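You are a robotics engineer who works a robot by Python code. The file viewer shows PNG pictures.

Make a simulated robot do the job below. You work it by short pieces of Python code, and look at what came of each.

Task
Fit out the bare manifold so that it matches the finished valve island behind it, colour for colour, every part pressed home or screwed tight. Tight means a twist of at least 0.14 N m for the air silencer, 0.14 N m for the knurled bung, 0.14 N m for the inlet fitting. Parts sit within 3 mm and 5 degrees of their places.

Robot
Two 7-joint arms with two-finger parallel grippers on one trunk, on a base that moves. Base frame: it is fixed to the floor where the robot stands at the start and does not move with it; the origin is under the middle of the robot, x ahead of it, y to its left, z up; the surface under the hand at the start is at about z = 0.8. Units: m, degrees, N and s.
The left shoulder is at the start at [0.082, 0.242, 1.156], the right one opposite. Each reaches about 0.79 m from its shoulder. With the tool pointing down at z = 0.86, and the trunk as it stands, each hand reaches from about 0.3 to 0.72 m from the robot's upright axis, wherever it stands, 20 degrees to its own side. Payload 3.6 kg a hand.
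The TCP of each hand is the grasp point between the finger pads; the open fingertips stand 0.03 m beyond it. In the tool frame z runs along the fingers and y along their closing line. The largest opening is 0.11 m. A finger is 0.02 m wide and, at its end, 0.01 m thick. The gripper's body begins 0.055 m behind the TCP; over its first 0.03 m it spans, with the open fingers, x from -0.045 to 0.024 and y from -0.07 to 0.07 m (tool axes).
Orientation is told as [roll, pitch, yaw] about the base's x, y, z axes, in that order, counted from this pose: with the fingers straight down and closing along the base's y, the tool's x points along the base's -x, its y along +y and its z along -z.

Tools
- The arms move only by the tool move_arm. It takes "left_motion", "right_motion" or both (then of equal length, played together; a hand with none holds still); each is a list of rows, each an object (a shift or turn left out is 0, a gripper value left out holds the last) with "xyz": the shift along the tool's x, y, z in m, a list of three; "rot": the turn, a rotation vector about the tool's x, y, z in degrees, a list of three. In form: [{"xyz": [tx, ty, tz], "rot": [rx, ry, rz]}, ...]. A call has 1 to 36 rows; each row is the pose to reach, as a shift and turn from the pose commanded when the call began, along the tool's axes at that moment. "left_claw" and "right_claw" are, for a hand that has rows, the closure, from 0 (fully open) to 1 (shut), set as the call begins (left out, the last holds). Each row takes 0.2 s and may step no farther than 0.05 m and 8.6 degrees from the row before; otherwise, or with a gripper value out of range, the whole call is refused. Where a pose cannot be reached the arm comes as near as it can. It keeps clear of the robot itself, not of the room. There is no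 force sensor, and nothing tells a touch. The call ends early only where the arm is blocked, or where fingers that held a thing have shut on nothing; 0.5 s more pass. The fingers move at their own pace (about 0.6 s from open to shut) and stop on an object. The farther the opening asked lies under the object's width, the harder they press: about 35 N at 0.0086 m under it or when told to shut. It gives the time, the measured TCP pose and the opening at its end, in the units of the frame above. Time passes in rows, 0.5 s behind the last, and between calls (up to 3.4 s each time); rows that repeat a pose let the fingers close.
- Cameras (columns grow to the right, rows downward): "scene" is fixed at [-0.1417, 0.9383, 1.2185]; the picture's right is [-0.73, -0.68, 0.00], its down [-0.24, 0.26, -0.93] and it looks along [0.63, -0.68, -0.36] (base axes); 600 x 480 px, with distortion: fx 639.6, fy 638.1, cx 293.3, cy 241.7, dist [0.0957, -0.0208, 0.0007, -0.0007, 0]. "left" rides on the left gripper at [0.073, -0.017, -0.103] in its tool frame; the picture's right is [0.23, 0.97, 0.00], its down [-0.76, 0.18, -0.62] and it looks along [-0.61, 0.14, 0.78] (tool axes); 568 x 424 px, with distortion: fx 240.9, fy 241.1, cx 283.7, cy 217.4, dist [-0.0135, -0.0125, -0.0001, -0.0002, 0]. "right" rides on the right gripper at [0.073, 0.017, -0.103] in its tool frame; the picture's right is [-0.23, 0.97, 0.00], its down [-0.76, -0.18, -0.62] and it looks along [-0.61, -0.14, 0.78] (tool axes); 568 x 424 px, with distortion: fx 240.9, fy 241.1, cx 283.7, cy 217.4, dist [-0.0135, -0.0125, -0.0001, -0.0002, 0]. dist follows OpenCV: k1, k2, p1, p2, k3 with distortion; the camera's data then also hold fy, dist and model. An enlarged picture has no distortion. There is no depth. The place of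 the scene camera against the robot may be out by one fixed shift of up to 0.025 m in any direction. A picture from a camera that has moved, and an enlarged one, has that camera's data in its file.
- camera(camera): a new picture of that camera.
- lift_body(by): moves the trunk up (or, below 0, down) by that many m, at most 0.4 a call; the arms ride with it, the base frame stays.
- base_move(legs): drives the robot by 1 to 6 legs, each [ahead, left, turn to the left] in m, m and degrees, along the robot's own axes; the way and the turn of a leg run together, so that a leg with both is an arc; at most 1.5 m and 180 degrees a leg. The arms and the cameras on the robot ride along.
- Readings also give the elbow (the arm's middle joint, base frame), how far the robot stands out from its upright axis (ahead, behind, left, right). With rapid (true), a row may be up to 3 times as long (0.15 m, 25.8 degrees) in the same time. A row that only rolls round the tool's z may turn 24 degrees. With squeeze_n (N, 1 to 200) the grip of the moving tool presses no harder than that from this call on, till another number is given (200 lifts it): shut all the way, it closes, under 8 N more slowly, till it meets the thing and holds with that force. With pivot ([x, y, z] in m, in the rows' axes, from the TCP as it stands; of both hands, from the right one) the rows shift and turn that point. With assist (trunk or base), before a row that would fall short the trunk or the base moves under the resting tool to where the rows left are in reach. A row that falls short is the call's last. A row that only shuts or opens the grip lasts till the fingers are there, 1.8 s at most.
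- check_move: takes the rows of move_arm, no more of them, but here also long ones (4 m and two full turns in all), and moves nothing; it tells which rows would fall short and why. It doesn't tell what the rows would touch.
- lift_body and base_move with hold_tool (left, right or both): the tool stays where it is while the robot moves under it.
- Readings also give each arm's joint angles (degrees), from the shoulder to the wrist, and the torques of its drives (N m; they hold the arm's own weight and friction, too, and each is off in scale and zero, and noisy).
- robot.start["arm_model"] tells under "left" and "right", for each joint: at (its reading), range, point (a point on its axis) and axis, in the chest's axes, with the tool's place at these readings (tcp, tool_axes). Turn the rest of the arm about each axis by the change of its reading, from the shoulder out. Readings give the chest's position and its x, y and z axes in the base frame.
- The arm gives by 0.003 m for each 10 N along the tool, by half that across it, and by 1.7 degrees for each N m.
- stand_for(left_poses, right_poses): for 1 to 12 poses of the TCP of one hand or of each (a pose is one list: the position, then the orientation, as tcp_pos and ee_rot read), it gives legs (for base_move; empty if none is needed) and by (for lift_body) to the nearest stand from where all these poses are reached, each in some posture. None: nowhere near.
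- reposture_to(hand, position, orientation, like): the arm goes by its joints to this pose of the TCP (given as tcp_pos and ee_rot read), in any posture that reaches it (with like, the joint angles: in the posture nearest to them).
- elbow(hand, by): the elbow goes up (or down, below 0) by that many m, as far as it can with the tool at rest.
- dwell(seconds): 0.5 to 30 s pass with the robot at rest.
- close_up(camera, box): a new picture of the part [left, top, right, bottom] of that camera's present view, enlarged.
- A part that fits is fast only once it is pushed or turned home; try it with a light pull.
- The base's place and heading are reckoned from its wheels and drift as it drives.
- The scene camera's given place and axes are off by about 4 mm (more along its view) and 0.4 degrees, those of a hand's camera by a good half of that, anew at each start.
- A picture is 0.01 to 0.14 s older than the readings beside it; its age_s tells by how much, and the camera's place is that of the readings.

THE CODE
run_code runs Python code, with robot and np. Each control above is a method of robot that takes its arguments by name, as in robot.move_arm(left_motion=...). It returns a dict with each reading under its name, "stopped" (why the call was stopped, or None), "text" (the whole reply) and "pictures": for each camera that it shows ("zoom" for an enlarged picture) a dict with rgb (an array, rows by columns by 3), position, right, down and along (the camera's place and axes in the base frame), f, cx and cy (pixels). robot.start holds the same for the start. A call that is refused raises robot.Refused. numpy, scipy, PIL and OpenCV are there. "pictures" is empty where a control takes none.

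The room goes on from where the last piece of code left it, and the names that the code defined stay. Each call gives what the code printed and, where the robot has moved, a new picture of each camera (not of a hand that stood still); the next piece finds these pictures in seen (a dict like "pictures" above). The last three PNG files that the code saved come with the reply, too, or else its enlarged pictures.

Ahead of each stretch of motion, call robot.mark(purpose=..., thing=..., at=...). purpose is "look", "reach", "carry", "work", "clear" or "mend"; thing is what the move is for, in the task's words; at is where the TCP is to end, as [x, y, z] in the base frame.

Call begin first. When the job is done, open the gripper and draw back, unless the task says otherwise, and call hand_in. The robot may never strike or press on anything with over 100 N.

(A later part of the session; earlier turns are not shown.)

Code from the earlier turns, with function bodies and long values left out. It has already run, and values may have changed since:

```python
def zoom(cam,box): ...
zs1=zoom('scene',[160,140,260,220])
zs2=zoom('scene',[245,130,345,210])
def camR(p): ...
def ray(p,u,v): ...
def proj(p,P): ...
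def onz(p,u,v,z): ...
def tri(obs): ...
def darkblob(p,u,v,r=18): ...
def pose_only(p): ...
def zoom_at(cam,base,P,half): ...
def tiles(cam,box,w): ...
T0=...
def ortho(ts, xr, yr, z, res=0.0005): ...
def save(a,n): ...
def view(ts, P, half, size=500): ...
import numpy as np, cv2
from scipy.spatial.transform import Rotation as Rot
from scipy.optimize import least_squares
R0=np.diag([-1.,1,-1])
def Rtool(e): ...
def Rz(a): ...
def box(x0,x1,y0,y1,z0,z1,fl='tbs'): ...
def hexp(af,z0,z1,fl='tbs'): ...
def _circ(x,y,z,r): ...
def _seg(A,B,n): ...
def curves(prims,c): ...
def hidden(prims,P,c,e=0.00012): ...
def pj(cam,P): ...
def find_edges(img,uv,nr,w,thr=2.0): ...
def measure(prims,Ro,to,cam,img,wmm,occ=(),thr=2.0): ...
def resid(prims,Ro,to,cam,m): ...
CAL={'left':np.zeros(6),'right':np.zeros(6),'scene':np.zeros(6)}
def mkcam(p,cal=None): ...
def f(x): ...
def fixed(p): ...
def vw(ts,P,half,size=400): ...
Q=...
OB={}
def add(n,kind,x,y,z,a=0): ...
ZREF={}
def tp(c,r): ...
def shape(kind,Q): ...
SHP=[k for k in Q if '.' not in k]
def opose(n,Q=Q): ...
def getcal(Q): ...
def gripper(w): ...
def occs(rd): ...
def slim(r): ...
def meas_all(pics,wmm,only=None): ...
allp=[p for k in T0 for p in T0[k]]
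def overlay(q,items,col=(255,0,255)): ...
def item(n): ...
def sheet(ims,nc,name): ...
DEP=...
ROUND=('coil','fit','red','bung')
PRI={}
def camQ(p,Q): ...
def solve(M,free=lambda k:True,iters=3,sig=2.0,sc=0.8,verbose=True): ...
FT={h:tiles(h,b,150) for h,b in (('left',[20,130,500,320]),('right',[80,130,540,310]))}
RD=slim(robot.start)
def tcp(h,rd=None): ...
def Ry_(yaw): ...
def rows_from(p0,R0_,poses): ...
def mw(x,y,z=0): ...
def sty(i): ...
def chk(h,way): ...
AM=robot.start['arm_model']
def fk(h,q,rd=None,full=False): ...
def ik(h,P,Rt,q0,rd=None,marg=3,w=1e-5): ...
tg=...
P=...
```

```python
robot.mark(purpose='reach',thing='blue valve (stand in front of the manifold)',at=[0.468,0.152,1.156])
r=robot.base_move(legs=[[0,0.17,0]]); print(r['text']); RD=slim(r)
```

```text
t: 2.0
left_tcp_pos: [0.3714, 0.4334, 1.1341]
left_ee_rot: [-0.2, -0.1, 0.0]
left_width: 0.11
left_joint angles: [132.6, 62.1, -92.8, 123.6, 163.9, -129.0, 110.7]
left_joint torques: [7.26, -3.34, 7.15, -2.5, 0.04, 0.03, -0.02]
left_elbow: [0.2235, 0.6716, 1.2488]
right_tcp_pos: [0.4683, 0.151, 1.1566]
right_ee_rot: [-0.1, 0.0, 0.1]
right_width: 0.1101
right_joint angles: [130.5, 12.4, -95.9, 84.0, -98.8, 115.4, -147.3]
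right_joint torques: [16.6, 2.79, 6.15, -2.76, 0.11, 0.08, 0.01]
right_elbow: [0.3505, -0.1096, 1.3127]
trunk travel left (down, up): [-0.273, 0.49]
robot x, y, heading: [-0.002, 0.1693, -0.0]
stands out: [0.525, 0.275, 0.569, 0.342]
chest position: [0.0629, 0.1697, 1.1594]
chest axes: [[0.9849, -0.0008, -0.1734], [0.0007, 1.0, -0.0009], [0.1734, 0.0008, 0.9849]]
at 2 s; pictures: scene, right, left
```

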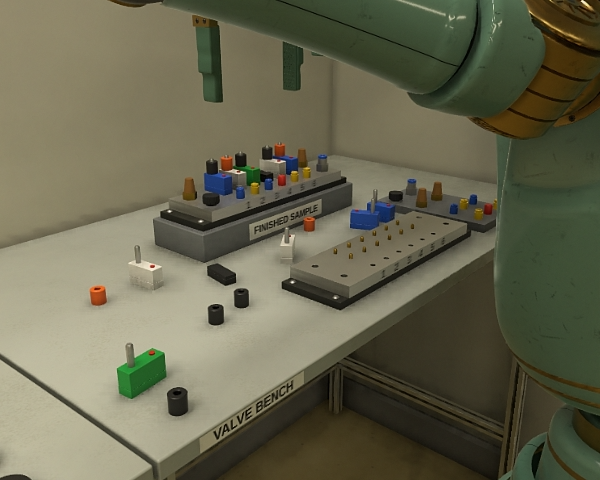

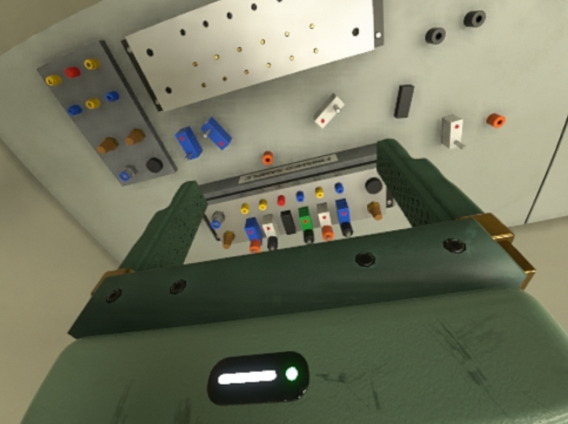

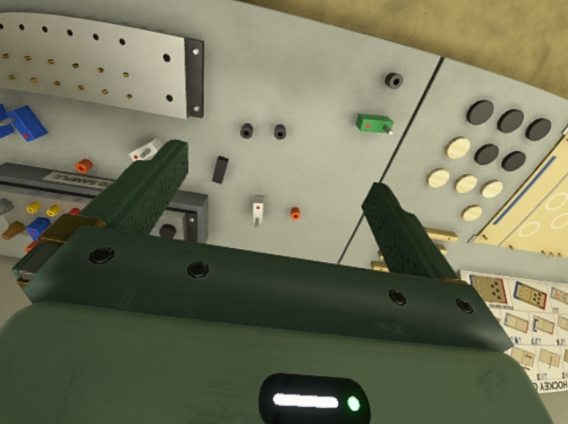

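```python
for h in ('left','right'):
    for rd,p in ((robot.start,robot.start['pictures'][h]),(RD,seen[h])):
        P,R=fk(h,rd[h+'_joint angles'],rd); print(h,P,p['position'],(p['position']-P)@R,p['right'],p['along'])
print(r['pictures'].keys())
T1={'left':tiles('left',[0,5,420,235],95),'right':tiles('right',[35,0,510,255],95)}
print(pose_only(T1['left'][0]),pose_only(T1['left'][-1]))
```

```text
left [0.3712 0.2648 1.1349] [0.2983 0.2471 1.237 ] [ 0.0729 -0.0178 -0.1021] [-0.2298  0.9733  0.    ] [ 0.6064  0.1432 -0.7821]
left [0.3715 0.4339 1.1347] [0.2981 0.4157 1.2373] [ 0.0733 -0.0184 -0.1026] [-0.2277  0.9737 -0.0014] [ 0.6055  0.1405 -0.7833]
right [ 0.4678 -0.0174  1.1574] [0.3942 0.0004 1.2611] [ 0.0734  0.018  -0.1038] [ 0.2271  0.9739 -0.0017] [ 0.6073 -0.143  -0.7815]
right [0.4679 0.1516 1.1567] [0.3931 0.1699 1.2605] [ 0.0748  0.0183 -0.1038] [0.2276 0.9737 0.    ] [ 0.6067 -0.1418 -0.7821]
dict_keys([])
{'position': array([0.2981, 0.4157, 1.2373]), 'right': array([-0.2277,  0.9737, -0.0014]), 'down': array([0.7625, 0.1792, 0.6216]), 'along': array([ 0.6055,  0.1405, -0.7833]), 'f': 961.2, 'cx': 1339.1, 'cy': 1000.3, 'age_s': 0.043} {'position': array([0.2981, 0.4157, 1.2373]), 'right': array([-0.2277,  0.9737, -0.0014]), 'down': array([0.7625, 0.1792, 0.6216]), 'along': array([ 0.6055,  0.1405, -0.7833]), 'f': 1423.6, 'cx': -243.8, 'cy': 316.7, 'age_s': 0.043}
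at 2 s; pictures: 202_zoom.png, 203_zoom.png, 204_zoom.png
```

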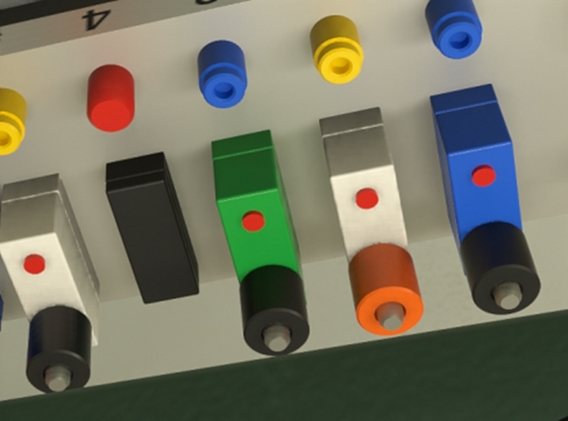

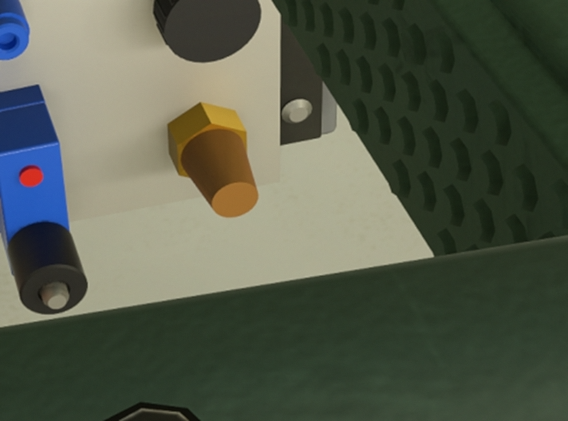

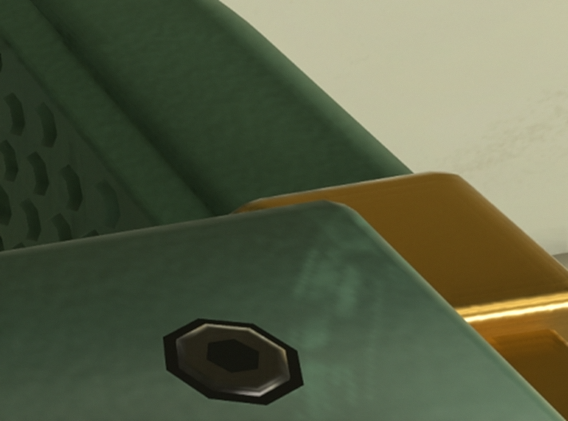

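```python
def mount(h):
    s=-1 if h=='left' else 1
    M=np.array([[-s*0.2280,0.9737,0],[-0.7621,-s*0.1785,-0.6224],[-0.6060,-s*0.1419,0.7827]]).T
    U,S,Vt=np.linalg.svd(M); return np.array([0.0733,s*0.0175,-0.1030]),U@Vt
def fused(h,rd,p):
    mt,mR=mount(h); P1,R1=tcp(h,rd); R2=camR(p)@mR.T
    R=Rot.from_matrix([R1,R2]).mean().as_matrix(); P=(P1+np.array(p['position'])-R@mt)/2
    return P,R
SHOTS={}
def register(h,pics,rd,objs,sp=0.5,sr=1.2):
    name=f's{len(SHOTS)}'; P,R=fused(h,rd,pics[0]); mt,mR=mount(h)
    for p in pics:
        p['cam']=h;p['shot']=name;p['rd']=rd;p['objs']=list(objs); p['_o']=P+R@mt; p['_Rf']=R@mR; p['_P']=P
    for i in range(6): Q[f'{name}:{i}']=0.; PRI[f'{name}:{i}']=(0,sp if i<3 else sr)
    SHOTS[name]=dict(h=h,pics=pics,rd=rd,P=P,R=R,cmd=CMD.get(h)); return name
def camQ(p,Q):
    c=np.array([Q[f"{p['cam']}:{i}"] for i in range(6)])*1e-3
    if 'shot' not in p: return mkcam(p,{p['cam']:c})
    o=p['_o']+p['_Rf']@c[:3]; R=p['_Rf']@Rot.from_rotvec(c[3:]).as_matrix()
    d=np.array([Q[f"{p['shot']}:{i}"] for i in range(6)])*1e-3; dR=Rot.from_rotvec(d[3:]).as_matrix(); t=p['_P']
    return t+d[:3]+dR@(o-t),dR@R,p['f'],p['cx'],p['cy']
def toolpose(name):
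    s=SHOTS[name]; d=np.array([Q[f"{name}:{i}"] for i in range(6)])*1e-3
    return s['P']+d[:3],Rot.from_rotvec(d[3:]).as_matrix()@s['R']
def fixed(p):
    o,R,f,cx,cy=camQ(p,Q); return dict(position=o,right=R[:,0],down=R[:,1],along=R[:,2],f=f,cx=cx,cy=cy,rgb=p['rgb'])
CMD={}
for h in ('left','right'):
    n=register(h,T0[h],slim(robot.start),OB)
    for i in (0,1): PRI[f'{n}:{i}']=(0,2.0)
    PRI[f'{n}:5']=(0,3.0)
CMD={'left':(np.array([0.3714,0.4336,1.1345]),Ry_(0.04)),'right':(np.array([0.4677,0.1516,1.157]),Ry_(0.04))}
for h in ('left','right'): register(h,T1[h],RD,OB)
newp=T1['left']+T1['right']
for w,sc in ((4,5),(2,2)):
    solve(meas_all(newp,w),free=lambda k:k[:3] in('s2:','s3:'),sc=sc)
allp=allp+newp
for w,sc in ((1,0.8),(0.7,0.6)):
    M=meas_all(allp,w); sd=solve(M,sc=sc)
def report():
    print({k:round(float(Q[k]),2) for k in SHP})
    for c in CAL: print(c,CAL[c]*1e3)
    for n in SHOTS: print(n,SHOTS[n]['h'],np.array([Q[f'{n}:{i}'] for i in range(6)]).round(2))
report()
for n in OB: print(n,*[round(Q[n+e],2) for e in('.x','.y','.a')])
zs1['cam']='scene';zs2['cam']='scene'
print(tri([(fixed(zs1),381,210),(fixed(T1['right'][-3]),483,176)]),tri([(fixed(zs1),553,164),(fixed(T1['right'][-3]),253,222)]))
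```

```text
n 8531 median px 0.925
n 7816 median px 0.693
n 20904 median px 0.294
n 18420 median px 0.336
{'zt': 807.61, 'zm': 837.03, 'zr': 823.07, 'mL': 344.67, 'mW': 108.34, 'pitch': 35.45, 'portx': -35.44, 'vx': 19.72, 'pind': 14.77, 'ex': 26.59, 'ey': 147.65, 'rport': 4.01, 'rend': 5.16, 'rpin': 2.91, 'hpin': 7.9, 'rpint': 1.77, 'vL': 50.75, 'vW': 19.23, 'vH': 31.15, 'stx': 13.82, 'str_': 3.93, 'stH': 57.97, 'strt': 2.7, 'btx': -15.75, 'btr': 3.36, 'btH': 33.31, 'cR': 10.27, 'cH': 20.86, 'cr': 4.12, 'plH': 15.29, 'fR': 7.32, 'fH': 15.2, 'fr': 6.37, 'fT': 17.37, 'fi': 2.83, 'rR': 7.32, 'rH': 17.06, 'rT': 17.93, 'rr': 5.92, 'sAF': 21.36, 'sH': 12.22, 'sr0': 9.82, 'sr1': 6.88, 'sT': 35.67, 'iAF': 22.25, 'iH': 14.06, 'iR': 8.8, 'iT': 30.12, 'ii': 4.8, 'bR': 13.79, 'b0': 4.15, 'bT': 16.93, 'trL': 231.2, 'trW': 127.93}
left [-0.8222 -0.2882  1.7326  3.2162  3.3862  3.8903]
right [ 0.9879 -0.0877 -2.2001  0.6022  0.7357 -2.1432]
scene [10.0785  7.5998  7.9191  2.0203  2.2904  3.1662]
s0 left [ 0.54 -1.06 -0.44  0.16  0.13 -0.01]
s1 right [ 0.24 -1.31  0.08  0.38  0.48  0.58]
s2 left [ 0.08 -0.    0.27  0.72  0.71 -0.14]
s3 right [-0.15  0.23  0.11 -0.56 -0.33  0.28]
man 397.3 119.19 1.69
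vG 386.91 593.82 98.35
vWB 606.22 434.81 7.1
vWA 520.95 218.12 127.1
vBA 515.45 16.18 -154.21
vBB 520.3 -40.99 4.2
plate 537.12 348.26 -8.72
cC 321.27 596.9 0
cB 438.57 444.27 0
cA 449.84 388.29 0
cOL 603.56 515.33 0
cOR 583.82 93.67 0
tray 457.48 -164.54 1.71
bung 542.34 -122.76 0
inlet 544.0 -181.79 1.64
s1 483.17 -124.4 1.53
s2 484.97 -183.52 1.44
fB1 414.34 -126.39 0
fY1 415.51 -165.72 0
fB2 416.7 -205.11 0
fY2 365.18 -127.86 0
fR 366.27 -167.28 0
fY3 367.44 -206.55 0
(array([0.6739, 0.2164, 0.9195]), [0.07, 0.07]) (array([0.676 , 0.1454, 0.9195]), [0.29, 0.29])
at 2 s; pictures: none, as the robot has not moved
```

```python
def perpic(M):
    from collections import defaultdict
    d=defaultdict(list)
    for p,n,m in M: d[(p.get('shot','scene'),n)].append(resid(shape(OB[n],Q),*opose(n),camQ(p,Q),m))
    return {k:(sum(map(len,v)),np.median(np.abs(np.concatenate(v))).round(2)) for k,v in d.items()}
pp=perpic(M)
for s in ('scene','s0','s1','s2','s3'): print(s,[(k[1],v[0],float(v[1])) for k,v in pp.items() if k[0]==s])
sheet([overlay(vw(T1[k],opose(n)[1]+[0,0,.02],.04 if n!='man' else .1,390),[item(n)]) for n in ['vG','vWB','vBA','plate','cA','man'] for k in T1],4,'v.png')
```

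```text
scene [('vBA', 300, 0.19), ('vBB', 301, 0.2), ('tray', 164, 0.11), ('bung', 107, 0.21), ('inlet', 139, 0.16), ('s1', 133, 0.12), ('s2', 245, 0.16), ('fB1', 176, 0.41), ('fY1', 130, 0.43), ('fB2', 135, 0.51), ('fR', 51, 0.18), ('fY3', 129, 0.5), ('vWB', 291, 0.35), ('vWA', 302, 0.27), ('cOR', 150, 0.3), ('man', 2103, 0.13), ('fY2', 68, 0.4), ('cOL', 105, 0.41), ('plate', 135, 0.2), ('cB', 226, 0.4), ('cA', 169, 0.43), ('vG', 388, 0.46), ('cC', 99, 0.39)]
s0 [('man', 2138, 0.17), ('tray', 115, 0.27), ('fB1', 114, 0.3), ('fY1', 62, 0.28), ('fY2', 64, 0.4), ('fR', 6, 0.09), ('s1', 109, 0.22), ('s2', 43, 0.3), ('cC', 116, 0.43), ('vBB', 339, 0.23), ('bung', 55, 0.42), ('inlet', 79, 0.31), ('vBA', 184, 0.27), ('vWA', 228, 0.36), ('cB', 254, 0.46), ('cA', 131, 0.72), ('vG', 183, 0.39), ('cOR', 24, 1.44), ('plate', 119, 0.3), ('vWB', 186, 0.27), ('cOL', 118, 0.19)]
s1 [('tray', 143, 0.25), ('fB1', 210, 0.29), ('fY2', 134, 0.27), ('fR', 40, 0.17), ('fY3', 68, 0.23), ('man', 826, 0.93), ('vWA', 169, 0.99), ('plate', 104, 0.43), ('cB', 24, 0.64), ('cA', 46, 0.55), ('s2', 201, 0.17), ('fY1', 66, 0.26), ('fB2', 67, 0.29), ('vBB', 189, 0.52), ('s1', 84, 0.15), ('vBA', 101, 0.48), ('vWB', 141, 0.73), ('inlet', 162, 0.12), ('bung', 47, 0.18), ('cOR', 58, 0.47)]
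s2 [('man', 842, 1.09), ('cC', 73, 0.83), ('vBA', 68, 0.89), ('vBB', 12, 1.0), ('cA', 60, 0.95), ('vG', 148, 1.08), ('cOR', 118, 1.22), ('vWA', 119, 0.97), ('plate', 97, 0.46), ('cB', 91, 0.76), ('vWB', 123, 0.91), ('cOL', 31, 0.93)]
s3 [('fY2', 80, 1.3), ('man', 1200, 1.21), ('cA', 95, 1.22), ('cB', 36, 0.85), ('fB1', 85, 0.95), ('fY1', 68, 1.08), ('fB2', 69, 1.53), ('fR', 10, 1.05), ('fY3', 34, 1.51), ('vWA', 223, 0.63), ('plate', 92, 0.35), ('vWB', 143, 0.77), ('cOL', 38, 0.76), ('tray', 62, 0.23), ('s1', 72, 0.53), ('s2', 71, 0.71), ('vBA', 158, 0.52), ('vBB', 217, 0.74), ('bung', 37, 0.51), ('cOR', 164, 0.57), ('inlet', 91, 0.56)]
at 2 s; pictures: v.png
```

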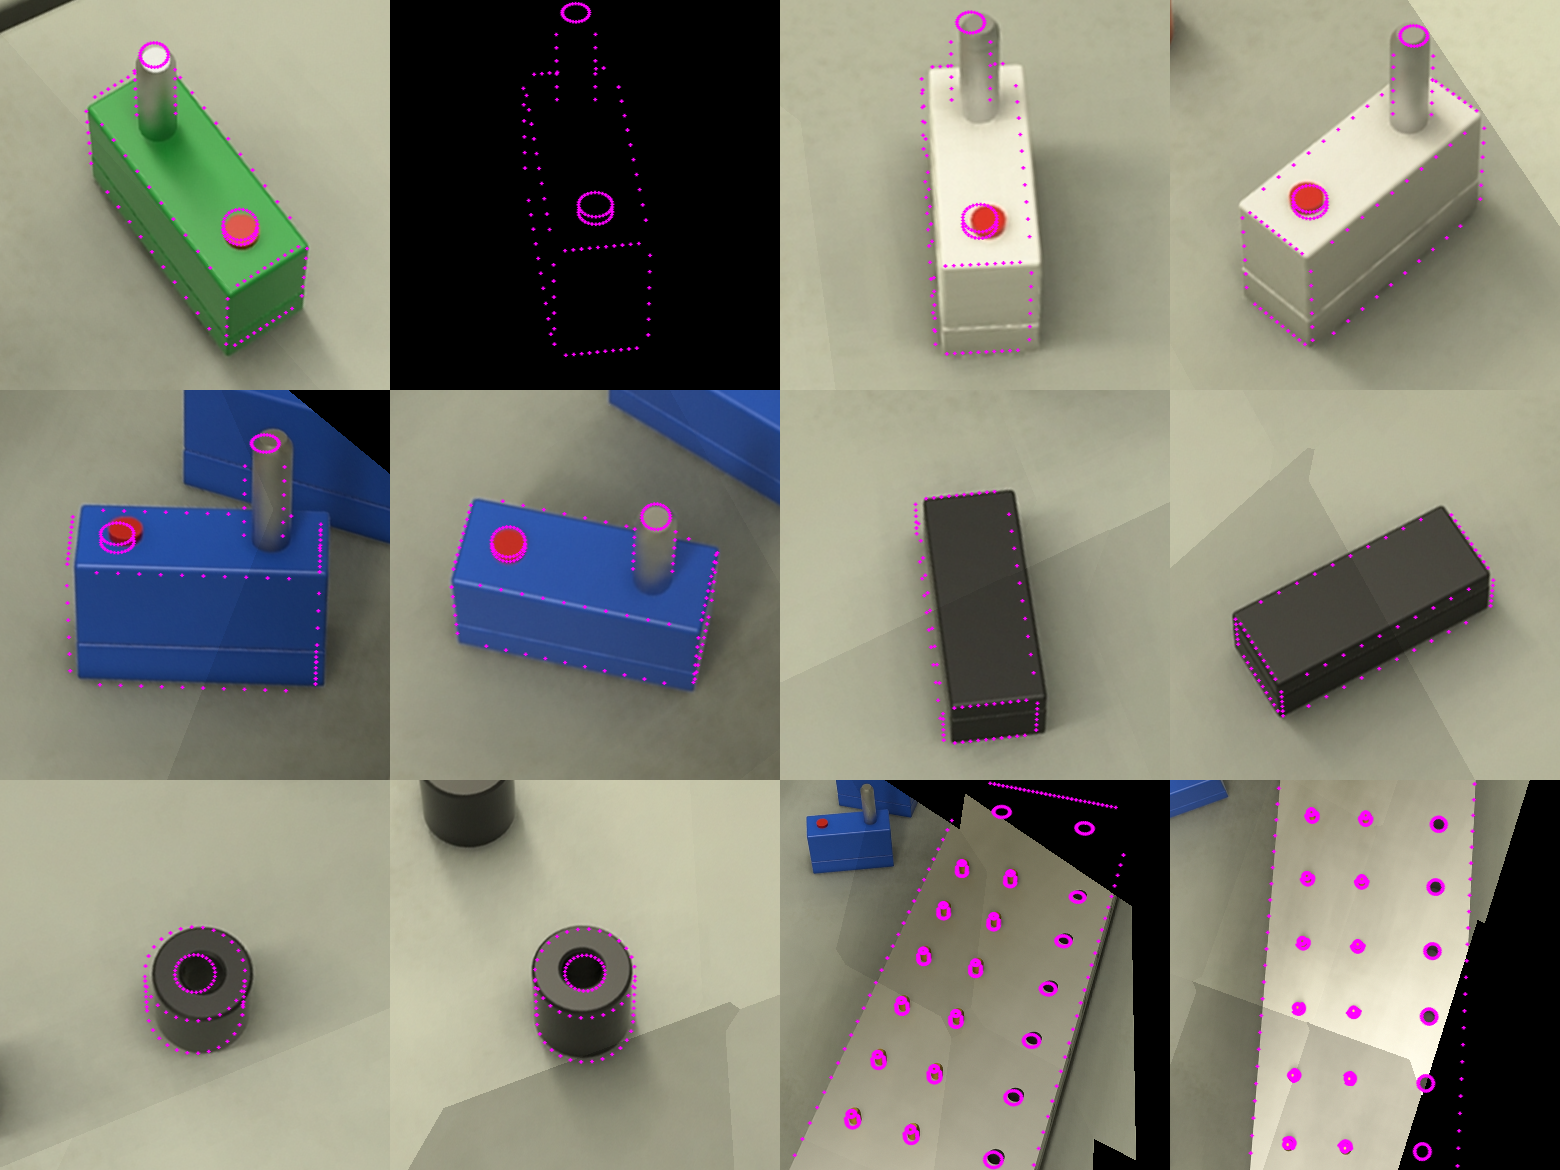

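```python
for w,sc in ((3,4),(2,2),(1.5,1.5),(1,0.8),(0.7,0.6)):
    M=meas_all(allp,w); sd=solve(M,sc=sc)
report()
pp=perpic(M)
for s in ('scene','s0','s1','s2','s3'): print(s,[(k[1],v[0],float(v[1])) for k,v in pp.items() if k[0]==s])
for n in OB: print(n,*[round(Q[n+e],2) for e in('.x','.y','.a')])
```

```text
n 23561 median px 0.58
n 23254 median px 0.489
n 22289 median px 0.459
n 19736 median px 0.418
n 16860 median px 0.372
{'zt': 808.26, 'zm': 837.64, 'zr': 823.79, 'mL': 344.44, 'mW': 108.2, 'pitch': 35.41, 'portx': -35.44, 'vx': 19.69, 'pind': 14.77, 'ex': 26.55, 'ey': 147.56, 'rport': 3.99, 'rend': 5.14, 'rpin': 2.92, 'hpin': 7.88, 'rpint': 1.73, 'vL': 50.72, 'vW': 19.26, 'vH': 31.17, 'stx': 13.75, 'str_': 3.92, 'stH': 57.93, 'strt': 2.7, 'btx': -15.78, 'btr': 3.36, 'btH': 33.3, 'cR': 10.25, 'cH': 20.89, 'cr': 4.06, 'plH': 15.27, 'fR': 7.26, 'fH': 15.58, 'fr': 6.32, 'fT': 17.44, 'fi': 2.82, 'rR': 7.31, 'rH': 17.46, 'rT': 18.0, 'rr': 5.91, 'sAF': 21.35, 'sH': 12.34, 'sr0': 9.82, 'sr1': 6.88, 'sT': 35.7, 'iAF': 22.27, 'iH': 14.16, 'iR': 8.81, 'iT': 30.22, 'ii': 4.79, 'bR': 13.81, 'b0': 4.19, 'bT': 16.98, 'trL': 231.12, 'trW': 127.87}
left [-0.8482 -0.5029  2.3207  1.0267  4.3875  3.7129]
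right [ 0.3943  0.4364 -2.6124  0.9981  0.5965 -1.8265]
scene [10.2931  6.8633  9.2156  2.1829  2.5777  3.4006]
s0 left [-0.22 -1.46 -0.58  1.03 -0.79  0.06]
s1 right [ 0.38 -0.65  0.1  -0.68  0.34  0.  ]
s2 left [ 0.15  0.03  0.35  0.09  1.23 -0.01]
s3 right [-0.15  0.12  0.16  0.58 -0.09  0.34]
scene [('vBA', 300, 0.19), ('vBB', 305, 0.24), ('tray', 164, 0.18), ('bung', 106, 0.2), ('inlet', 138, 0.25), ('s1', 133, 0.15), ('s2', 246, 0.19), ('fB1', 176, 0.49), ('fY1', 130, 0.44), ('fB2', 135, 0.5), ('fR', 51, 0.19), ('fY3', 129, 0.45), ('vWB', 292, 0.37), ('vWA', 305, 0.29), ('cOR', 150, 0.33), ('man', 2099, 0.12), ('fY2', 68, 0.57), ('cOL', 105, 0.5), ('plate', 135, 0.15), ('cB', 225, 0.44), ('cA', 169, 0.46), ('vG', 389, 0.45), ('cC', 99, 0.4)]
s0 [('man', 1127, 1.03), ('tray', 72, 0.18), ('fB1', 60, 1.88), ('fY1', 34, 1.76), ('fY2', 35, 1.17), ('vBB', 138, 0.37), ('s1', 38, 1.11), ('s2', 9, 1.19), ('cC', 86, 0.79), ('bung', 16, 0.64), ('inlet', 47, 2.12), ('vBA', 42, 0.86), ('vWA', 108, 1.17), ('cB', 149, 0.87), ('cA', 74, 0.95), ('vG', 146, 0.82), ('cOR', 22, 1.67), ('plate', 100, 0.7), ('vWB', 119, 0.56), ('cOL', 58, 1.08)]
s1 [('tray', 116, 0.24), ('fB1', 196, 0.58), ('fY2', 126, 1.22), ('fR', 34, 0.35), ('fY3', 63, 0.76), ('man', 785, 1.23), ('plate', 100, 0.59), ('cB', 20, 0.32), ('cA', 39, 0.34), ('s2', 196, 0.2), ('fY1', 61, 0.36), ('fB2', 65, 0.3), ('vBB', 165, 0.88), ('s1', 69, 0.25), ('vBA', 95, 0.8), ('vWA', 122, 1.4), ('vWB', 150, 0.77), ('inlet', 164, 0.16), ('bung', 38, 0.45), ('cOR', 52, 1.11)]
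s2 [('man', 1588, 0.17), ('cC', 96, 0.34), ('vBA', 184, 0.27), ('vBB', 32, 0.09), ('cB', 171, 0.28), ('cA', 91, 0.31), ('vG', 259, 0.38), ('cOR', 275, 0.2), ('vWA', 260, 0.3), ('plate', 168, 0.41), ('vWB', 167, 0.31), ('cOL', 82, 0.31)]
s3 [('fY2', 64, 1.13), ('man', 923, 1.68), ('cA', 85, 1.07), ('cB', 33, 1.13), ('fB1', 61, 1.05), ('fY1', 49, 1.4), ('fB2', 54, 1.44), ('fR', 10, 1.98), ('fY3', 28, 2.09), ('vWA', 131, 0.68), ('plate', 62, 2.28), ('vWB', 117, 0.71), ('cOL', 37, 0.93), ('tray', 40, 0.54), ('s2', 64, 0.85), ('vBA', 127, 0.74), ('vBB', 184, 0.49), ('s1', 36, 0.83), ('cOR', 99, 0.76), ('inlet', 76, 1.02), ('bung', 22, 0.53)]
man 397.58 118.28 1.67
vG 387.26 592.71 98.31
vWB 606.42 433.66 7.29
vWA 521.21 217.06 127.04
vBA 515.55 15.3 -154.13
vBB 520.38 -41.78 4.14
plate 537.3 347.15 -8.73
cC 321.69 595.79 0
cB 438.91 443.23 0
cA 450.16 387.26 0
cOL 603.8 514.1 0
cOR 583.91 92.69 0
tray 457.45 -165.15 1.61
bung 542.18 -123.26 0
inlet 543.85 -182.1 1.94
s1 483.09 -124.75 1.53
s2 484.86 -183.8 1.51
fB1 414.34 -126.7 0
fY1 415.48 -166.0 0
fB2 416.6 -205.31 0
fY2 365.49 -128.52 0
fR 366.2 -167.46 0
fY3 367.44 -206.75 0
at 2 s; pictures: none, as the robot has not moved
```

```python
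def meas_all(pics,wmm,only=None):
    M=[];sh={k:shape(k,Q) for k in set(OB.values())}
    for p in pics:
        cam=camQ(p,Q); oc=occs(p['rd']); po={m:opose(m) for m in p['objs']}
        for n in p['objs']:
            if only and n not in only: continue
            R,t=po[n]
            o2=[(sh[OB[m]],*po[m]) for m in p['objs'] if m!=n and np.linalg.norm(po[m][1]-t)<(.3 if (OB[m] in('man','tray') or OB[n] in('man','tray')) else .13)]
            m=measure(sh[OB[n]],R,t,cam,p['rgb'],wmm,oc+o2+p.get('occ',[]))
            if m and len(m['idx'])>5: M.append((p,n,m))
    return M
for w,sc in ((2.5,3),(1.5,1.5),(1,0.8),(0.7,0.6)):
    M=meas_all(allp,w); sd=solve(M,sc=sc)
report()
pp=perpic(M)
for s in ('scene','s0','s1','s2','s3'): print(s,[(k[1],v[0],float(v[1])) for k,v in pp.items() if k[0]==s and k[1] in('man','vBA','cOR')])
for n in OB: print(n,*[round(Q[n+e],2) for e in('.x','.y','.a')])
```

```text
n 23452 median px 0.507
n 23570 median px 0.257
n 23492 median px 0.212
n 23298 median px 0.188
{'zt': 808.78, 'zm': 838.04, 'zr': 824.04, 'mL': 344.17, 'mW': 108.16, 'pitch': 35.39, 'portx': -35.39, 'vx': 19.66, 'pind': 14.75, 'ex': 26.54, 'ey': 147.46, 'rport': 4.02, 'rend': 5.18, 'rpin': 2.92, 'hpin': 7.87, 'rpint': 1.78, 'vL': 50.78, 'vW': 19.28, 'vH': 30.96, 'stx': 13.76, 'str_': 3.92, 'stH': 57.81, 'strt': 2.73, 'btx': -15.74, 'btr': 3.38, 'btH': 33.2, 'cR': 10.25, 'cH': 20.69, 'cr': 4.17, 'plH': 15.21, 'fR': 7.32, 'fH': 15.2, 'fr': 6.38, 'fT': 17.35, 'fi': 2.9, 'rR': 7.29, 'rH': 17.37, 'rT': 17.89, 'rr': 5.94, 'sAF': 21.36, 'sH': 12.06, 'sr0': 9.8, 'sr1': 6.88, 'sT': 35.64, 'iAF': 22.19, 'iH': 14.1, 'iR': 8.81, 'iT': 30.11, 'ii': 4.82, 'bR': 13.81, 'b0': 4.24, 'bT': 16.97, 'trL': 230.76, 'trW': 127.84}
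left [-0.5812 -0.2406  1.8265  2.538   3.5995  3.3839]
right [ 0.2141  0.4311 -1.7869  1.0079  0.2285 -2.3368]
scene [10.6238  6.6618  9.509   2.1381  2.5631  3.3802]
s0 left [ 0.36 -2.1  -0.09 -0.06  0.57 -0.93]
s1 right [-0.35 -0.8   0.14  0.32  0.25  0.76]
s2 left [ 0.1   0.09 -0.09  0.93  0.13  0.1 ]
s3 right [-0.06  0.09  0.04 -0.53  0.03  0.26]
scene [('vBA', 300, 0.19), ('cOR', 150, 0.37), ('man', 2102, 0.13)]
s0 [('man', 2177, 0.11), ('vBA', 225, 0.25), ('cOR', 28, 1.57)]
s1 [('man', 1077, 0.16), ('vBA', 215, 0.32), ('cOR', 104, 0.29)]
s2 [('man', 1622, 0.14), ('vBA', 221, 0.23), ('cOR', 304, 0.23)]
s3 [('man', 1631, 0.14), ('vBA', 253, 0.28), ('cOR', 286, 0.26)]
man 397.07 118.59 1.67
vG 386.75 592.56 98.22
vWB 605.69 433.67 7.12
vWA 520.49 217.39 127.22
vBA 514.92 15.78 -154.28
vBB 519.81 -41.29 4.14
plate 536.7 347.3 -8.79
cC 321.29 595.61 0
cB 438.29 443.22 0
cA 449.54 387.33 0
cOL 603.11 514.04 0
cOR 583.23 92.97 0
tray 457.13 -164.88 1.69
bung 541.77 -123.09 0
inlet 543.44 -181.96 1.73
s1 482.8 -124.76 1.56
s2 484.54 -183.73 1.41
fB1 414.02 -126.64 0
fY1 415.19 -165.97 0
fB2 416.36 -205.25 0
fY2 364.94 -128.12 0
fR 366.07 -167.57 0
fY3 367.23 -206.73 0
at 2 s; pictures: none, as the robot has not moved
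```

```python
Q['zs']=887.0; 
def addS(n,kind,x,y,dz=0,a=0):
    P=np.array([672.2,126.6])+Rz(1.67)[:2,:2]@[x,y]; add(n,kind,*P,'zs',1.67+a); Q[n+'.dz']=dz
addS('Sman','man',0,0)
for i in range(1,7):
    addS(f'Sv{i}','plate' if i==4 else 'valve',Q['vx'],sty(i))
    if i!=4: addS(f'Sc{i}','coil',Q['vx']+Q['stx'],sty(i),31.4)
    addS(f'Sf{i}','red' if i==4 else 'fit',Q['portx'],sty(i))
addS('SsL','sil',Q['ex'],Q['ey']);addS('SsR','sil',Q['ex'],-Q['ey']);addS('Sb','bung',-Q['ex'],Q['ey']);addS('Si','inlet',-Q['ex'],-Q['ey'])
SAMP=[n for n in OB if n[0]=='S']
sp=[dict(p,objs=SAMP) for p in allp]
for w,sc in ((2.5,3),(1.5,1.5),(1,0.8),(0.7,0.6)):
    MS=meas_all(sp,w); solve(MS,free=lambda k:k[0]=='S',sc=sc)
Rs,ts=opose('Sman'); print(ts,Q['Sman.a'])
for n in SAMP: print(n,((opose(n)[1]-ts)@Rs*1e3).round(2),round(Q[n+'.a']-Q['Sman.a'],1))
sheet([overlay(vw(T0['scene'],ts+[0,y,.02],.08,700),[item(n) for n in SAMP[1:]]) for y in (.08,-.08)],2,'v.png')
```

```text
n 8421 median px 0.444
n 8255 median px 0.364
n 8127 median px 0.316
n 7961 median px 0.289
[0.6721 0.1266 0.8872] 1.6955386847703764
Sman [0. 0. 0.] 0.0
Sv1 [19.75 88.44  0.18] 0.1
Sc1 [33.53 88.39 31.69] -0.0
Sf1 [-35.38  88.47  -0.3 ] -0.0
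Sv2 [19.64 53.06  0.19] 0.3
Sc2 [33.39 53.03 31.72] -0.0
Sf2 [-35.36  53.1   -0.31] -0.0
Sv3 [19.72 17.76  0.18] 0.4
Sc3 [33.35 17.7  31.83] -0.0
Sf3 [-35.43  17.72  -0.28] -0.0
Sv4 [ 19.71 -17.72   0.15] 0.0
Sf4 [-35.38 -17.68  -0.15] -0.0
Sv5 [ 19.58 -53.06   0.25] 0.0
Sc5 [ 33.3  -53.07  31.85] -0.0
Sf5 [-35.46 -53.04  -0.21] -0.0
Sv6 [ 19.69 -88.5    0.22] 0.1
Sc6 [ 33.41 -88.52  31.79] -0.0
Sf6 [-35.5  -88.42  -0.17] -0.0
SsL [ 26.61 147.44  -0.23] 0.2
SsR [  26.56 -147.55   -0.22] -0.1
Sb [-26.5  147.46  -0.27] -0.0
Si [ -26.57 -147.48   -0.27] 0.1
at 2 s; pictures: v.png
```

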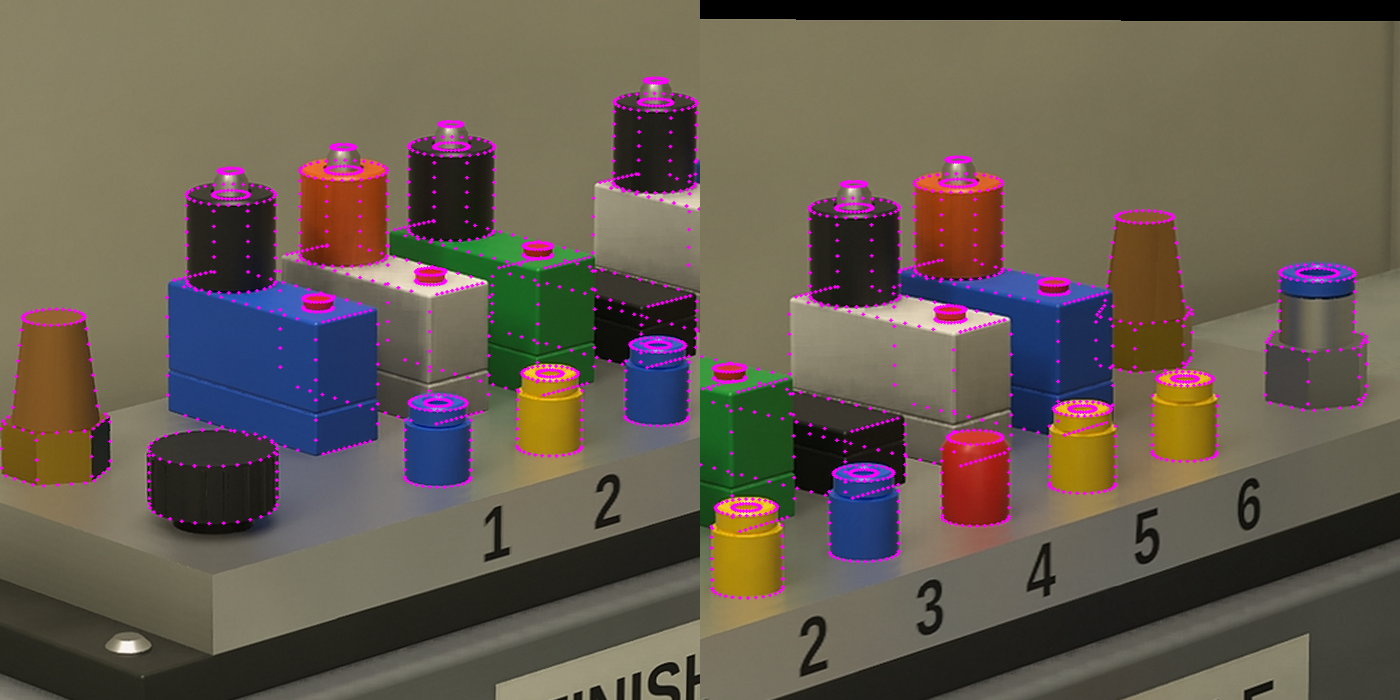

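```python
for p in allp: p['objs']=[n for n in p['objs'] if n[0]!='S']
C={h:np.r_[CMD[h][0],0.04] for h in CMD}   # commanded x,y,z,yaw
LOG=[]
def claw(w): return float(np.clip(1-w/0.11,0,1))
def dense(wps,blend):
    P=[np.array(w[:3],float) for w in wps]; out=[P[0]]
    def line(a,b): 
        n=max(2,int(np.linalg.norm(b-a)/.0005)); return list(a+(b-a)*np.linspace(0,1,n)[1:,None])
    for i in range(1,len(P)-1):
        a,b,c=P[i-1:i+2]; la,lc=np.linalg.norm(b-a),np.linalg.norm(c-b); ba,bc=blend[i-1]
        A=b+(a-b)/la*min(ba,la*(1 if i==1 else .5)); B=b+(c-b)/lc*min(bc,lc*(1 if i==len(P)-2 else .5))
        if np.linalg.norm(A-out[-1])>1e-6: out+=line(out[-1],A)
        t=np.linspace(0,1,150)[1:,None]; out+=list((1-t)**2*A+2*t*(1-t)*b+t*t*B)
    if np.linalg.norm(P[-1]-out[-1])>1e-6: out+=line(out[-1],P[-1])
    return np.array(out)
WMAX=20.
def plan(start,wps,yaw=None,blend=None,ys=(0,0),v=.22,acc=.45,n=None):
    D=dense([start]+list(wps),blend or [(.05,.05)]*len(wps)); ds=np.linalg.norm(np.diff(D,axis=0),axis=1); s=np.r_[0,np.cumsum(ds)]
    yaw=start[3] if yaw is None else yaw
    u=np.clip((s-ys[0])/max(s[-1]-ys[0]-ys[1],1e-6),0,1); Y=start[3]+(yaw-start[3])*(.5*u+.5*u*u*(3-2*u))
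    vm=np.minimum(v,WMAX*5*ds/np.maximum(np.abs(np.diff(Y)),1e-9)); vv=np.r_[0,np.minimum(vm[1:],vm[:-1]),0]
    for i in range(1,len(vv)): vv[i]=min(vv[i],np.sqrt(vv[i-1]**2+2*acc*ds[i-1]))
    for i in range(len(vv)-2,-1,-1): vv[i]=min(vv[i],np.sqrt(vv[i+1]**2+2*acc*.7*ds[i]))
    T=np.r_[0,np.cumsum(2*ds/np.maximum(vv[1:]+vv[:-1],1e-4))]; n=n or int(np.ceil(T[-1]/.2)); tt=np.linspace(0,T[-1],n+1)[1:]
    return np.c_[tuple(np.interp(tt,T,c) for c in (*D.T,Y))]
def torows(h,W):
    R=Ry_(C[h][3]); out=[]
    for w in W:
        a=-(w[3]-C[h][3])
        out.append(dict(xyz=[float(x) for x in R.T@(w[:3]-C[h][:3])],rot=[0.,0.,float(a)]))
    return out
def run(W,w=None,quiet=False,**kw):
    global RD
    a={}
    for h in W:
        a[h+'_motion']=torows(h,W[h])
        if w and w.get(h) is not None: a[h+'_claw']=claw(w[h])
    r=robot.move_arm(**a,**kw); RD=slim(r)
    for h in W:
        C[h]=np.array(W[h][-1],float); CMD[h]=C[h].copy()
        LOG.append((h,C[h].copy(),RD))
        if not quiet: print(h,'t',RD['t'],'cmd',(C[h]*[1e3,1e3,1e3,1]).round(1),'meas-cmd',((tcp(h)[0]-C[h][:3])*1e3).round(1),'fk-cmd',((fk(h,RD[h+'_joint angles'])[0]-C[h][:3])*1e3).round(1),'rot',RD[h+'_ee_rot'],'w',RD[h+'_width'],'\n   q',RD[h+'_joint angles'],'tq',RD[h+'_joint torques'])
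    if r['stopped'] or 'short' in r['text']: print('STOP',r['text']); raise RuntimeError('stopped')
    return r
def go(h,W,w=None,**kw): return run({h:np.atleast_2d(W)},{h:w},**kw)
def check(W): return robot.check_move(**{h+'_motion':torows(h,W[h]) for h in W})['text']
g=opose('vBA')[1]
W=plan(C['right'],[(g[0],g[1],1.0),(g[0],g[1],.912)],yaw=Q['vBA.a'],blend=[(.12,.08)],ys=(0,.01))
print(W,check({'right':W}))
robot.mark(purpose='reach',thing='blue valve',at=[g[0],g[1],.848])
try: r=go('right',W,.04)
except robot.Refused as e: print(e)
```

```text
[[   0.4694    0.1466    1.1513   -2.2642]
 [   0.4746    0.1317    1.134   -11.0964]
 [   0.4823    0.1096    1.1084  -28.6084]
 [   0.4891    0.0901    1.0859  -47.1936]
 [   0.4951    0.0729    1.0646  -65.7749]
 [   0.5004    0.0575    1.0427  -84.3776]
 [   0.5053    0.0435    1.0193 -102.9672]
 [   0.5097    0.0309    0.9927 -121.5344]
 [   0.5132    0.0206    0.9607 -139.5626]
 [   0.5147    0.0163    0.9338 -150.6541]
 [   0.5149    0.0158    0.9175 -154.2801]
 [   0.5149    0.0158    0.912  -154.2801]] every row is in reach
row 2 steps farther than a row can; nothing moved
at 2 s; pictures: scene
```

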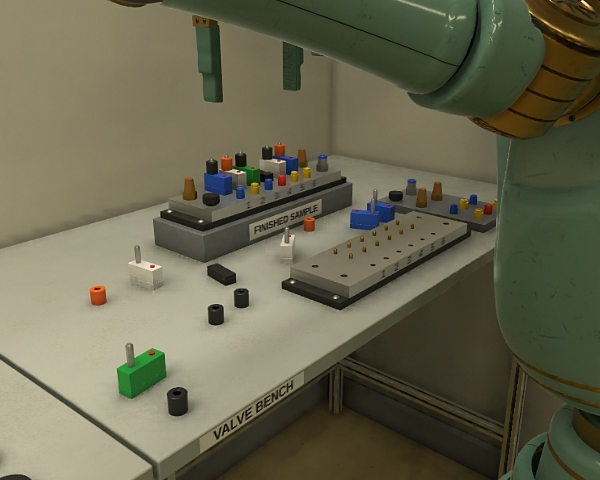

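```python
WMAX=8.4
W=plan(C['right'],[(g[0],g[1],1.0),(g[0],g[1],.912)],yaw=Q['vBA.a'],blend=[(.12,.08)],ys=(0,.005))
r=go('right',W,.04)
```

```text
right t 7.0 cmd [ 514.9   15.8  912.  -154.3] meas-cmd [-1.  -1.8  0.6] fk-cmd [-1.9 -2.7  2.2] rot [-0.2, 0.0, -154.4] w 0.04 
   q [95.5, 34.5, -93.7, 96.3, -125.5, 101.5, 5.1] tq [18.07, 0.51, 7.32, 0.84, 0.06, 0.06, 0.04]
at 7 s; pictures: scene, right
```

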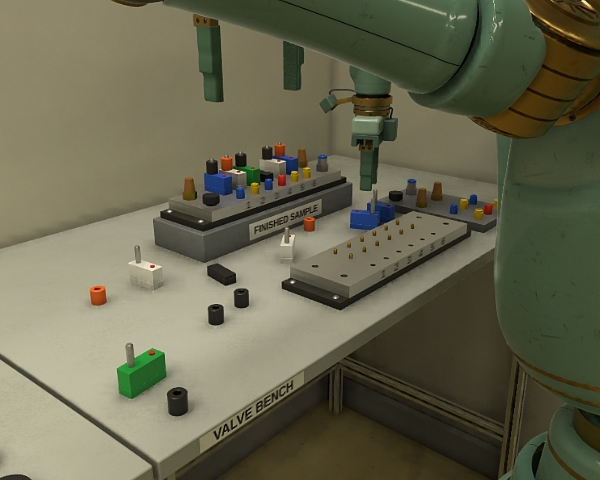

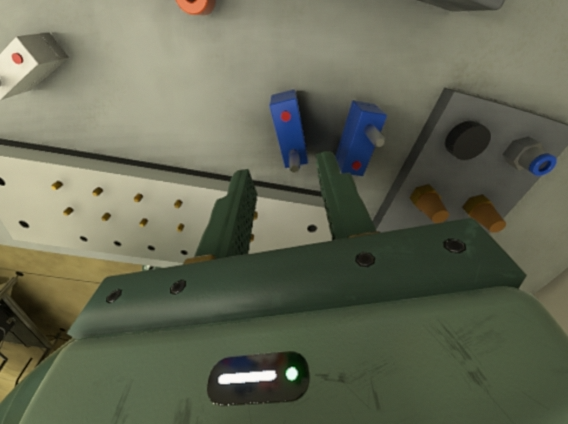

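```python
Q.update(pw=20.,pdl=3.3,ptip=30.,px=0.); PRI.update(pw=(20,.5),pdl=(3.3,1),ptip=(30,.3),px=(0,.2))
STATIC=[n for n in OB if n[0]!='S']
_shape=shape
def padshape(w,Q):
    a,b=(Q['px']-Q['pw']/2)*1e-3,(Q['px']+Q['pw']/2)*1e-3; h=w/2+Q['pdl']*5e-4; z=Q['ptip']*1e-3
    pr=[box(a,b,h,h+.009,-.05,z,''),box(a,b,-h-.009,-h,-.05,z,''),box(-.045,.026,-.08,.08,-.1,-.052,'')]
    for y in (h,-h): pr+=[('seg',(a,y,z),(b,y,z),16),('seg',(a,y,z),(a,y,z-.06),24)]
    return pr
def geom(n,Q):
    if n[:4]=='pad@':
        s=SHOTS[n[4:]]; P,R=toolpose(n[4:]); return padshape(s['rd'][s['h']+'_width'],Q),R,P
    return (shape(OB[n],Q),*opose(n,Q))
def opose(n,Q=Q):
    if n[:4]=='pad@': P,R=toolpose(n[4:]); return R,P
    z=Q[ZREF[n]]+Q.get(n+'.dz',0); R=Rz(Q[n+'.a'])
    if n+'.rx' in Q: R=Rot.from_rotvec([Q[n+'.rx'],Q[n+'.ry'],0],degrees=True).as_matrix()@R
    return R,np.array([Q[n+'.x'],Q[n+'.y'],z])*1e-3
def deps(p,n):
    if n[:4]=='pad@': d=['pw','pdl','ptip','px']+([f"{n[4:]}:{i}" for i in range(6)] if 'shot' not in p else [])+[f"{p['cam']}:{i}" for i in range(6)]; return d
    d=DEP[OB[n]].split()+[n+'.x',n+'.y',ZREF[n]]+([] if OB[n] in ROUND else [n+'.a'])+[n+e for e in('.dz','.rx','.ry') if n+e in Q]+[f"{p['cam']}:{i}" for i in range(6)]
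    if 'shot' in p: d+=[f"{p['shot']}:{i}" for i in range(6)]
    return d
def solve(M,free=lambda k:True,iters=3,sig=2.0,sc=0.8,verbose=True):
    DD=[[k for k in deps(p,n) if free(k)] for p,n,m in M]
    keys=sorted({k for d in DD for k in d}); ix={k:i for i,k in enumerate(keys)}; Q0=dict(Q)
    for it in range(iters):
        A=np.zeros((len(keys),)*2); b=np.zeros(len(keys)); rs=[]
        for (p,n,m),d in zip(M,DD):
            cam=camQ(p,Q); pr,R,t=geom(n,Q); P=curves(pr,(cam[0]-t)@R)[0][m['idx']]
            rf=lambda P,R,t,cam:((pj(cam,P@R.T+t)-m['e'])*m['n']).sum(1)
            r=rf(P,R,t,cam); J=np.zeros((len(r),len(d))); rs.append(r)
            if not d: continue
            for j,k in enumerate(d):
                Q[k]+=.02
                if k in SHP[3:] or k in('pw','pdl','ptip','px'): r2=resid(*geom(n,Q),cam,m)
                else: r2=rf(P,*opose(n,Q),camQ(p,Q))
                Q[k]-=.02; J[:,j]=(r2-r)/.02
            s_=max(1.,0.25e-3*cam[2]/np.linalg.norm(t-cam[0]))
            w=1/(1+(r/sc/s_)**2)/(sig*s_)**2; ii=[ix[k] for k in d]
            A[np.ix_(ii,ii)]+=J.T@(J*w[:,None]); b[ii]-=J.T@(w*r)
        for k,i in ix.items():
            mu,s=PRI.get(k,(Q0[k],5)); A[i,i]+=1/s**2; b[i]-=(Q[k]-mu)/s**2
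        dx=np.linalg.solve(A,b)
        for k,i in ix.items(): Q[k]+=dx[i]
    rs=np.concatenate(rs); CAL.update(getcal(Q))
    if verbose: print('n',len(rs),'median px',np.median(np.abs(rs)).round(3))
    return dict(zip(keys,np.sqrt(np.diag(np.linalg.inv(A)))))
def meas_pads(pics,wmm):
    M=[]
    for p in pics:
        n='pad@'+p['shot']; m=measure(*geom(n,Q),camQ(p,Q),p['rgb'],wmm,thr=6)
        if m and len(m['idx'])>3: M.append((p,n,m))
    return M
def shoot(h,objs=None,extra=(),w=190):
    pics=tiles(h,[0,0,568,262],w)+[zoom(h,b) for b in extra]
    n=register(h,pics,RD,objs or STATIC); SHOTS[n]['cmd']=C[h].copy(); return n
def locate(n,ws=((3,8),(2,4),(1,1.5),(.6,.7))):
    for w,sc in ws:
        M=meas_all(SHOTS[n]['pics'],w); sd=solve(M,free=lambda k:k.startswith(n+':'),sc=sc,verbose=w<.7)
    SHOTS[n]['M']=M; return M
def eul(R): return Rot.from_matrix(R@R0.T).as_euler('xyz',degrees=True)
s=shoot('right'); locate(s); print(toolpose(s)[0]*1e3,eul(toolpose(s)[1]),[round(Q[f'{s}:{i}'],2) for i in range(6)])
for h,sn in (('left','s0'),('right','s1')):
    for p in FT[h]:
        p.update({k:SHOTS[sn]['pics'][0][k] for k in('shot','_o','_Rf','_P')})
padp=FT['left']+FT['right']+SHOTS[s]['pics']
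M0=meas_all(allp,.7)
for w,sc in ((2,8),(1,2),(.6,.7)):
    sd=solve(M0+meas_all(SHOTS[s]['pics'],.7)+meas_pads(padp,w),sc=sc)
report(); print({k:round(Q[k],2) for k in('pw','pdl','ptip','px')},[round(sd[f'right:{i}'],2) for i in range(6)])
print(toolpose(s)[0]*1e3,eul(toolpose(s)[1]),opose('vBA')[1]*1e3)
P,R=toolpose(s)
save(overlay(vw(SHOTS[s]['pics'],P+R@[0,0,.03],.05,800),[geom('pad@'+s,Q),item('vBA'),item('vBB'),item('man')]),'v.png')
```

```text
n 287 median px 1.095
[513.1926  14.5009 913.1674] [  -0.2435   -0.1173 -154.3058] [np.float64(-0.16), np.float64(0.35), np.float64(-0.08), np.float64(0.12), np.float64(0.44), np.float64(1.64)]
n 23950 median px 0.223
n 23932 median px 0.211
n 23901 median px 0.192
{'zt': 809.14, 'zm': 838.41, 'zr': 824.4, 'mL': 344.55, 'mW': 108.28, 'pitch': 35.43, 'portx': -35.42, 'vx': 19.68, 'pind': 14.76, 'ex': 26.57, 'ey': 147.62, 'rport': 4.02, 'rend': 5.19, 'rpin': 2.93, 'hpin': 7.88, 'rpint': 1.78, 'vL': 50.84, 'vW': 19.31, 'vH': 30.99, 'stx': 13.78, 'str_': 3.92, 'stH': 57.86, 'strt': 2.73, 'btx': -15.76, 'btr': 3.38, 'btH': 33.23, 'cR': 10.26, 'cH': 20.71, 'cr': 4.18, 'plH': 15.22, 'fR': 7.33, 'fH': 15.17, 'fr': 6.39, 'fT': 17.39, 'fi': 2.9, 'rR': 7.3, 'rH': 17.39, 'rT': 17.91, 'rr': 5.95, 'sAF': 21.39, 'sH': 12.09, 'sr0': 9.81, 'sr1': 6.88, 'sT': 35.69, 'iAF': 22.21, 'iH': 14.14, 'iR': 8.81, 'iT': 30.17, 'ii': 4.82, 'bR': 13.84, 'b0': 4.26, 'bT': 16.99, 'trL': 230.97, 'trW': 127.94}
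left [0.5505 1.2276 1.9013 2.4573 2.4821 5.0137]
right [-0.1431  0.9842 -2.2145  0.9057 -0.6021 -0.8049]
scene [7.9998 6.2256 8.3624 2.1217 4.6973 4.2235]
s0 left [-0.3  -2.86 -0.13 -0.16  0.61 -1.29]
s1 right [-0.67 -0.33  0.28  0.15  0.44  0.14]
s2 left [-0.15 -0.45 -0.12  0.77  0.2  -0.27]
s3 right [ 0.01  0.74  0.2  -0.69  0.2  -0.35]
s4 right [ 0.22 -0.07 -0.25 -0.72  0.02  0.42]
{'pw': np.float64(19.74), 'pdl': np.float64(3.57), 'ptip': np.float64(30.07), 'px': np.float64(0.08)} [np.float64(0.19), np.float64(0.39), np.float64(0.55), np.float64(0.82), np.float64(0.97), np.float64(1.08)]
[513.5748  14.0766 912.9929] [  -0.1897   -0.1164 -154.3755] [514.8715  15.7083 809.1383]
at 7 s; pictures: v.png
```

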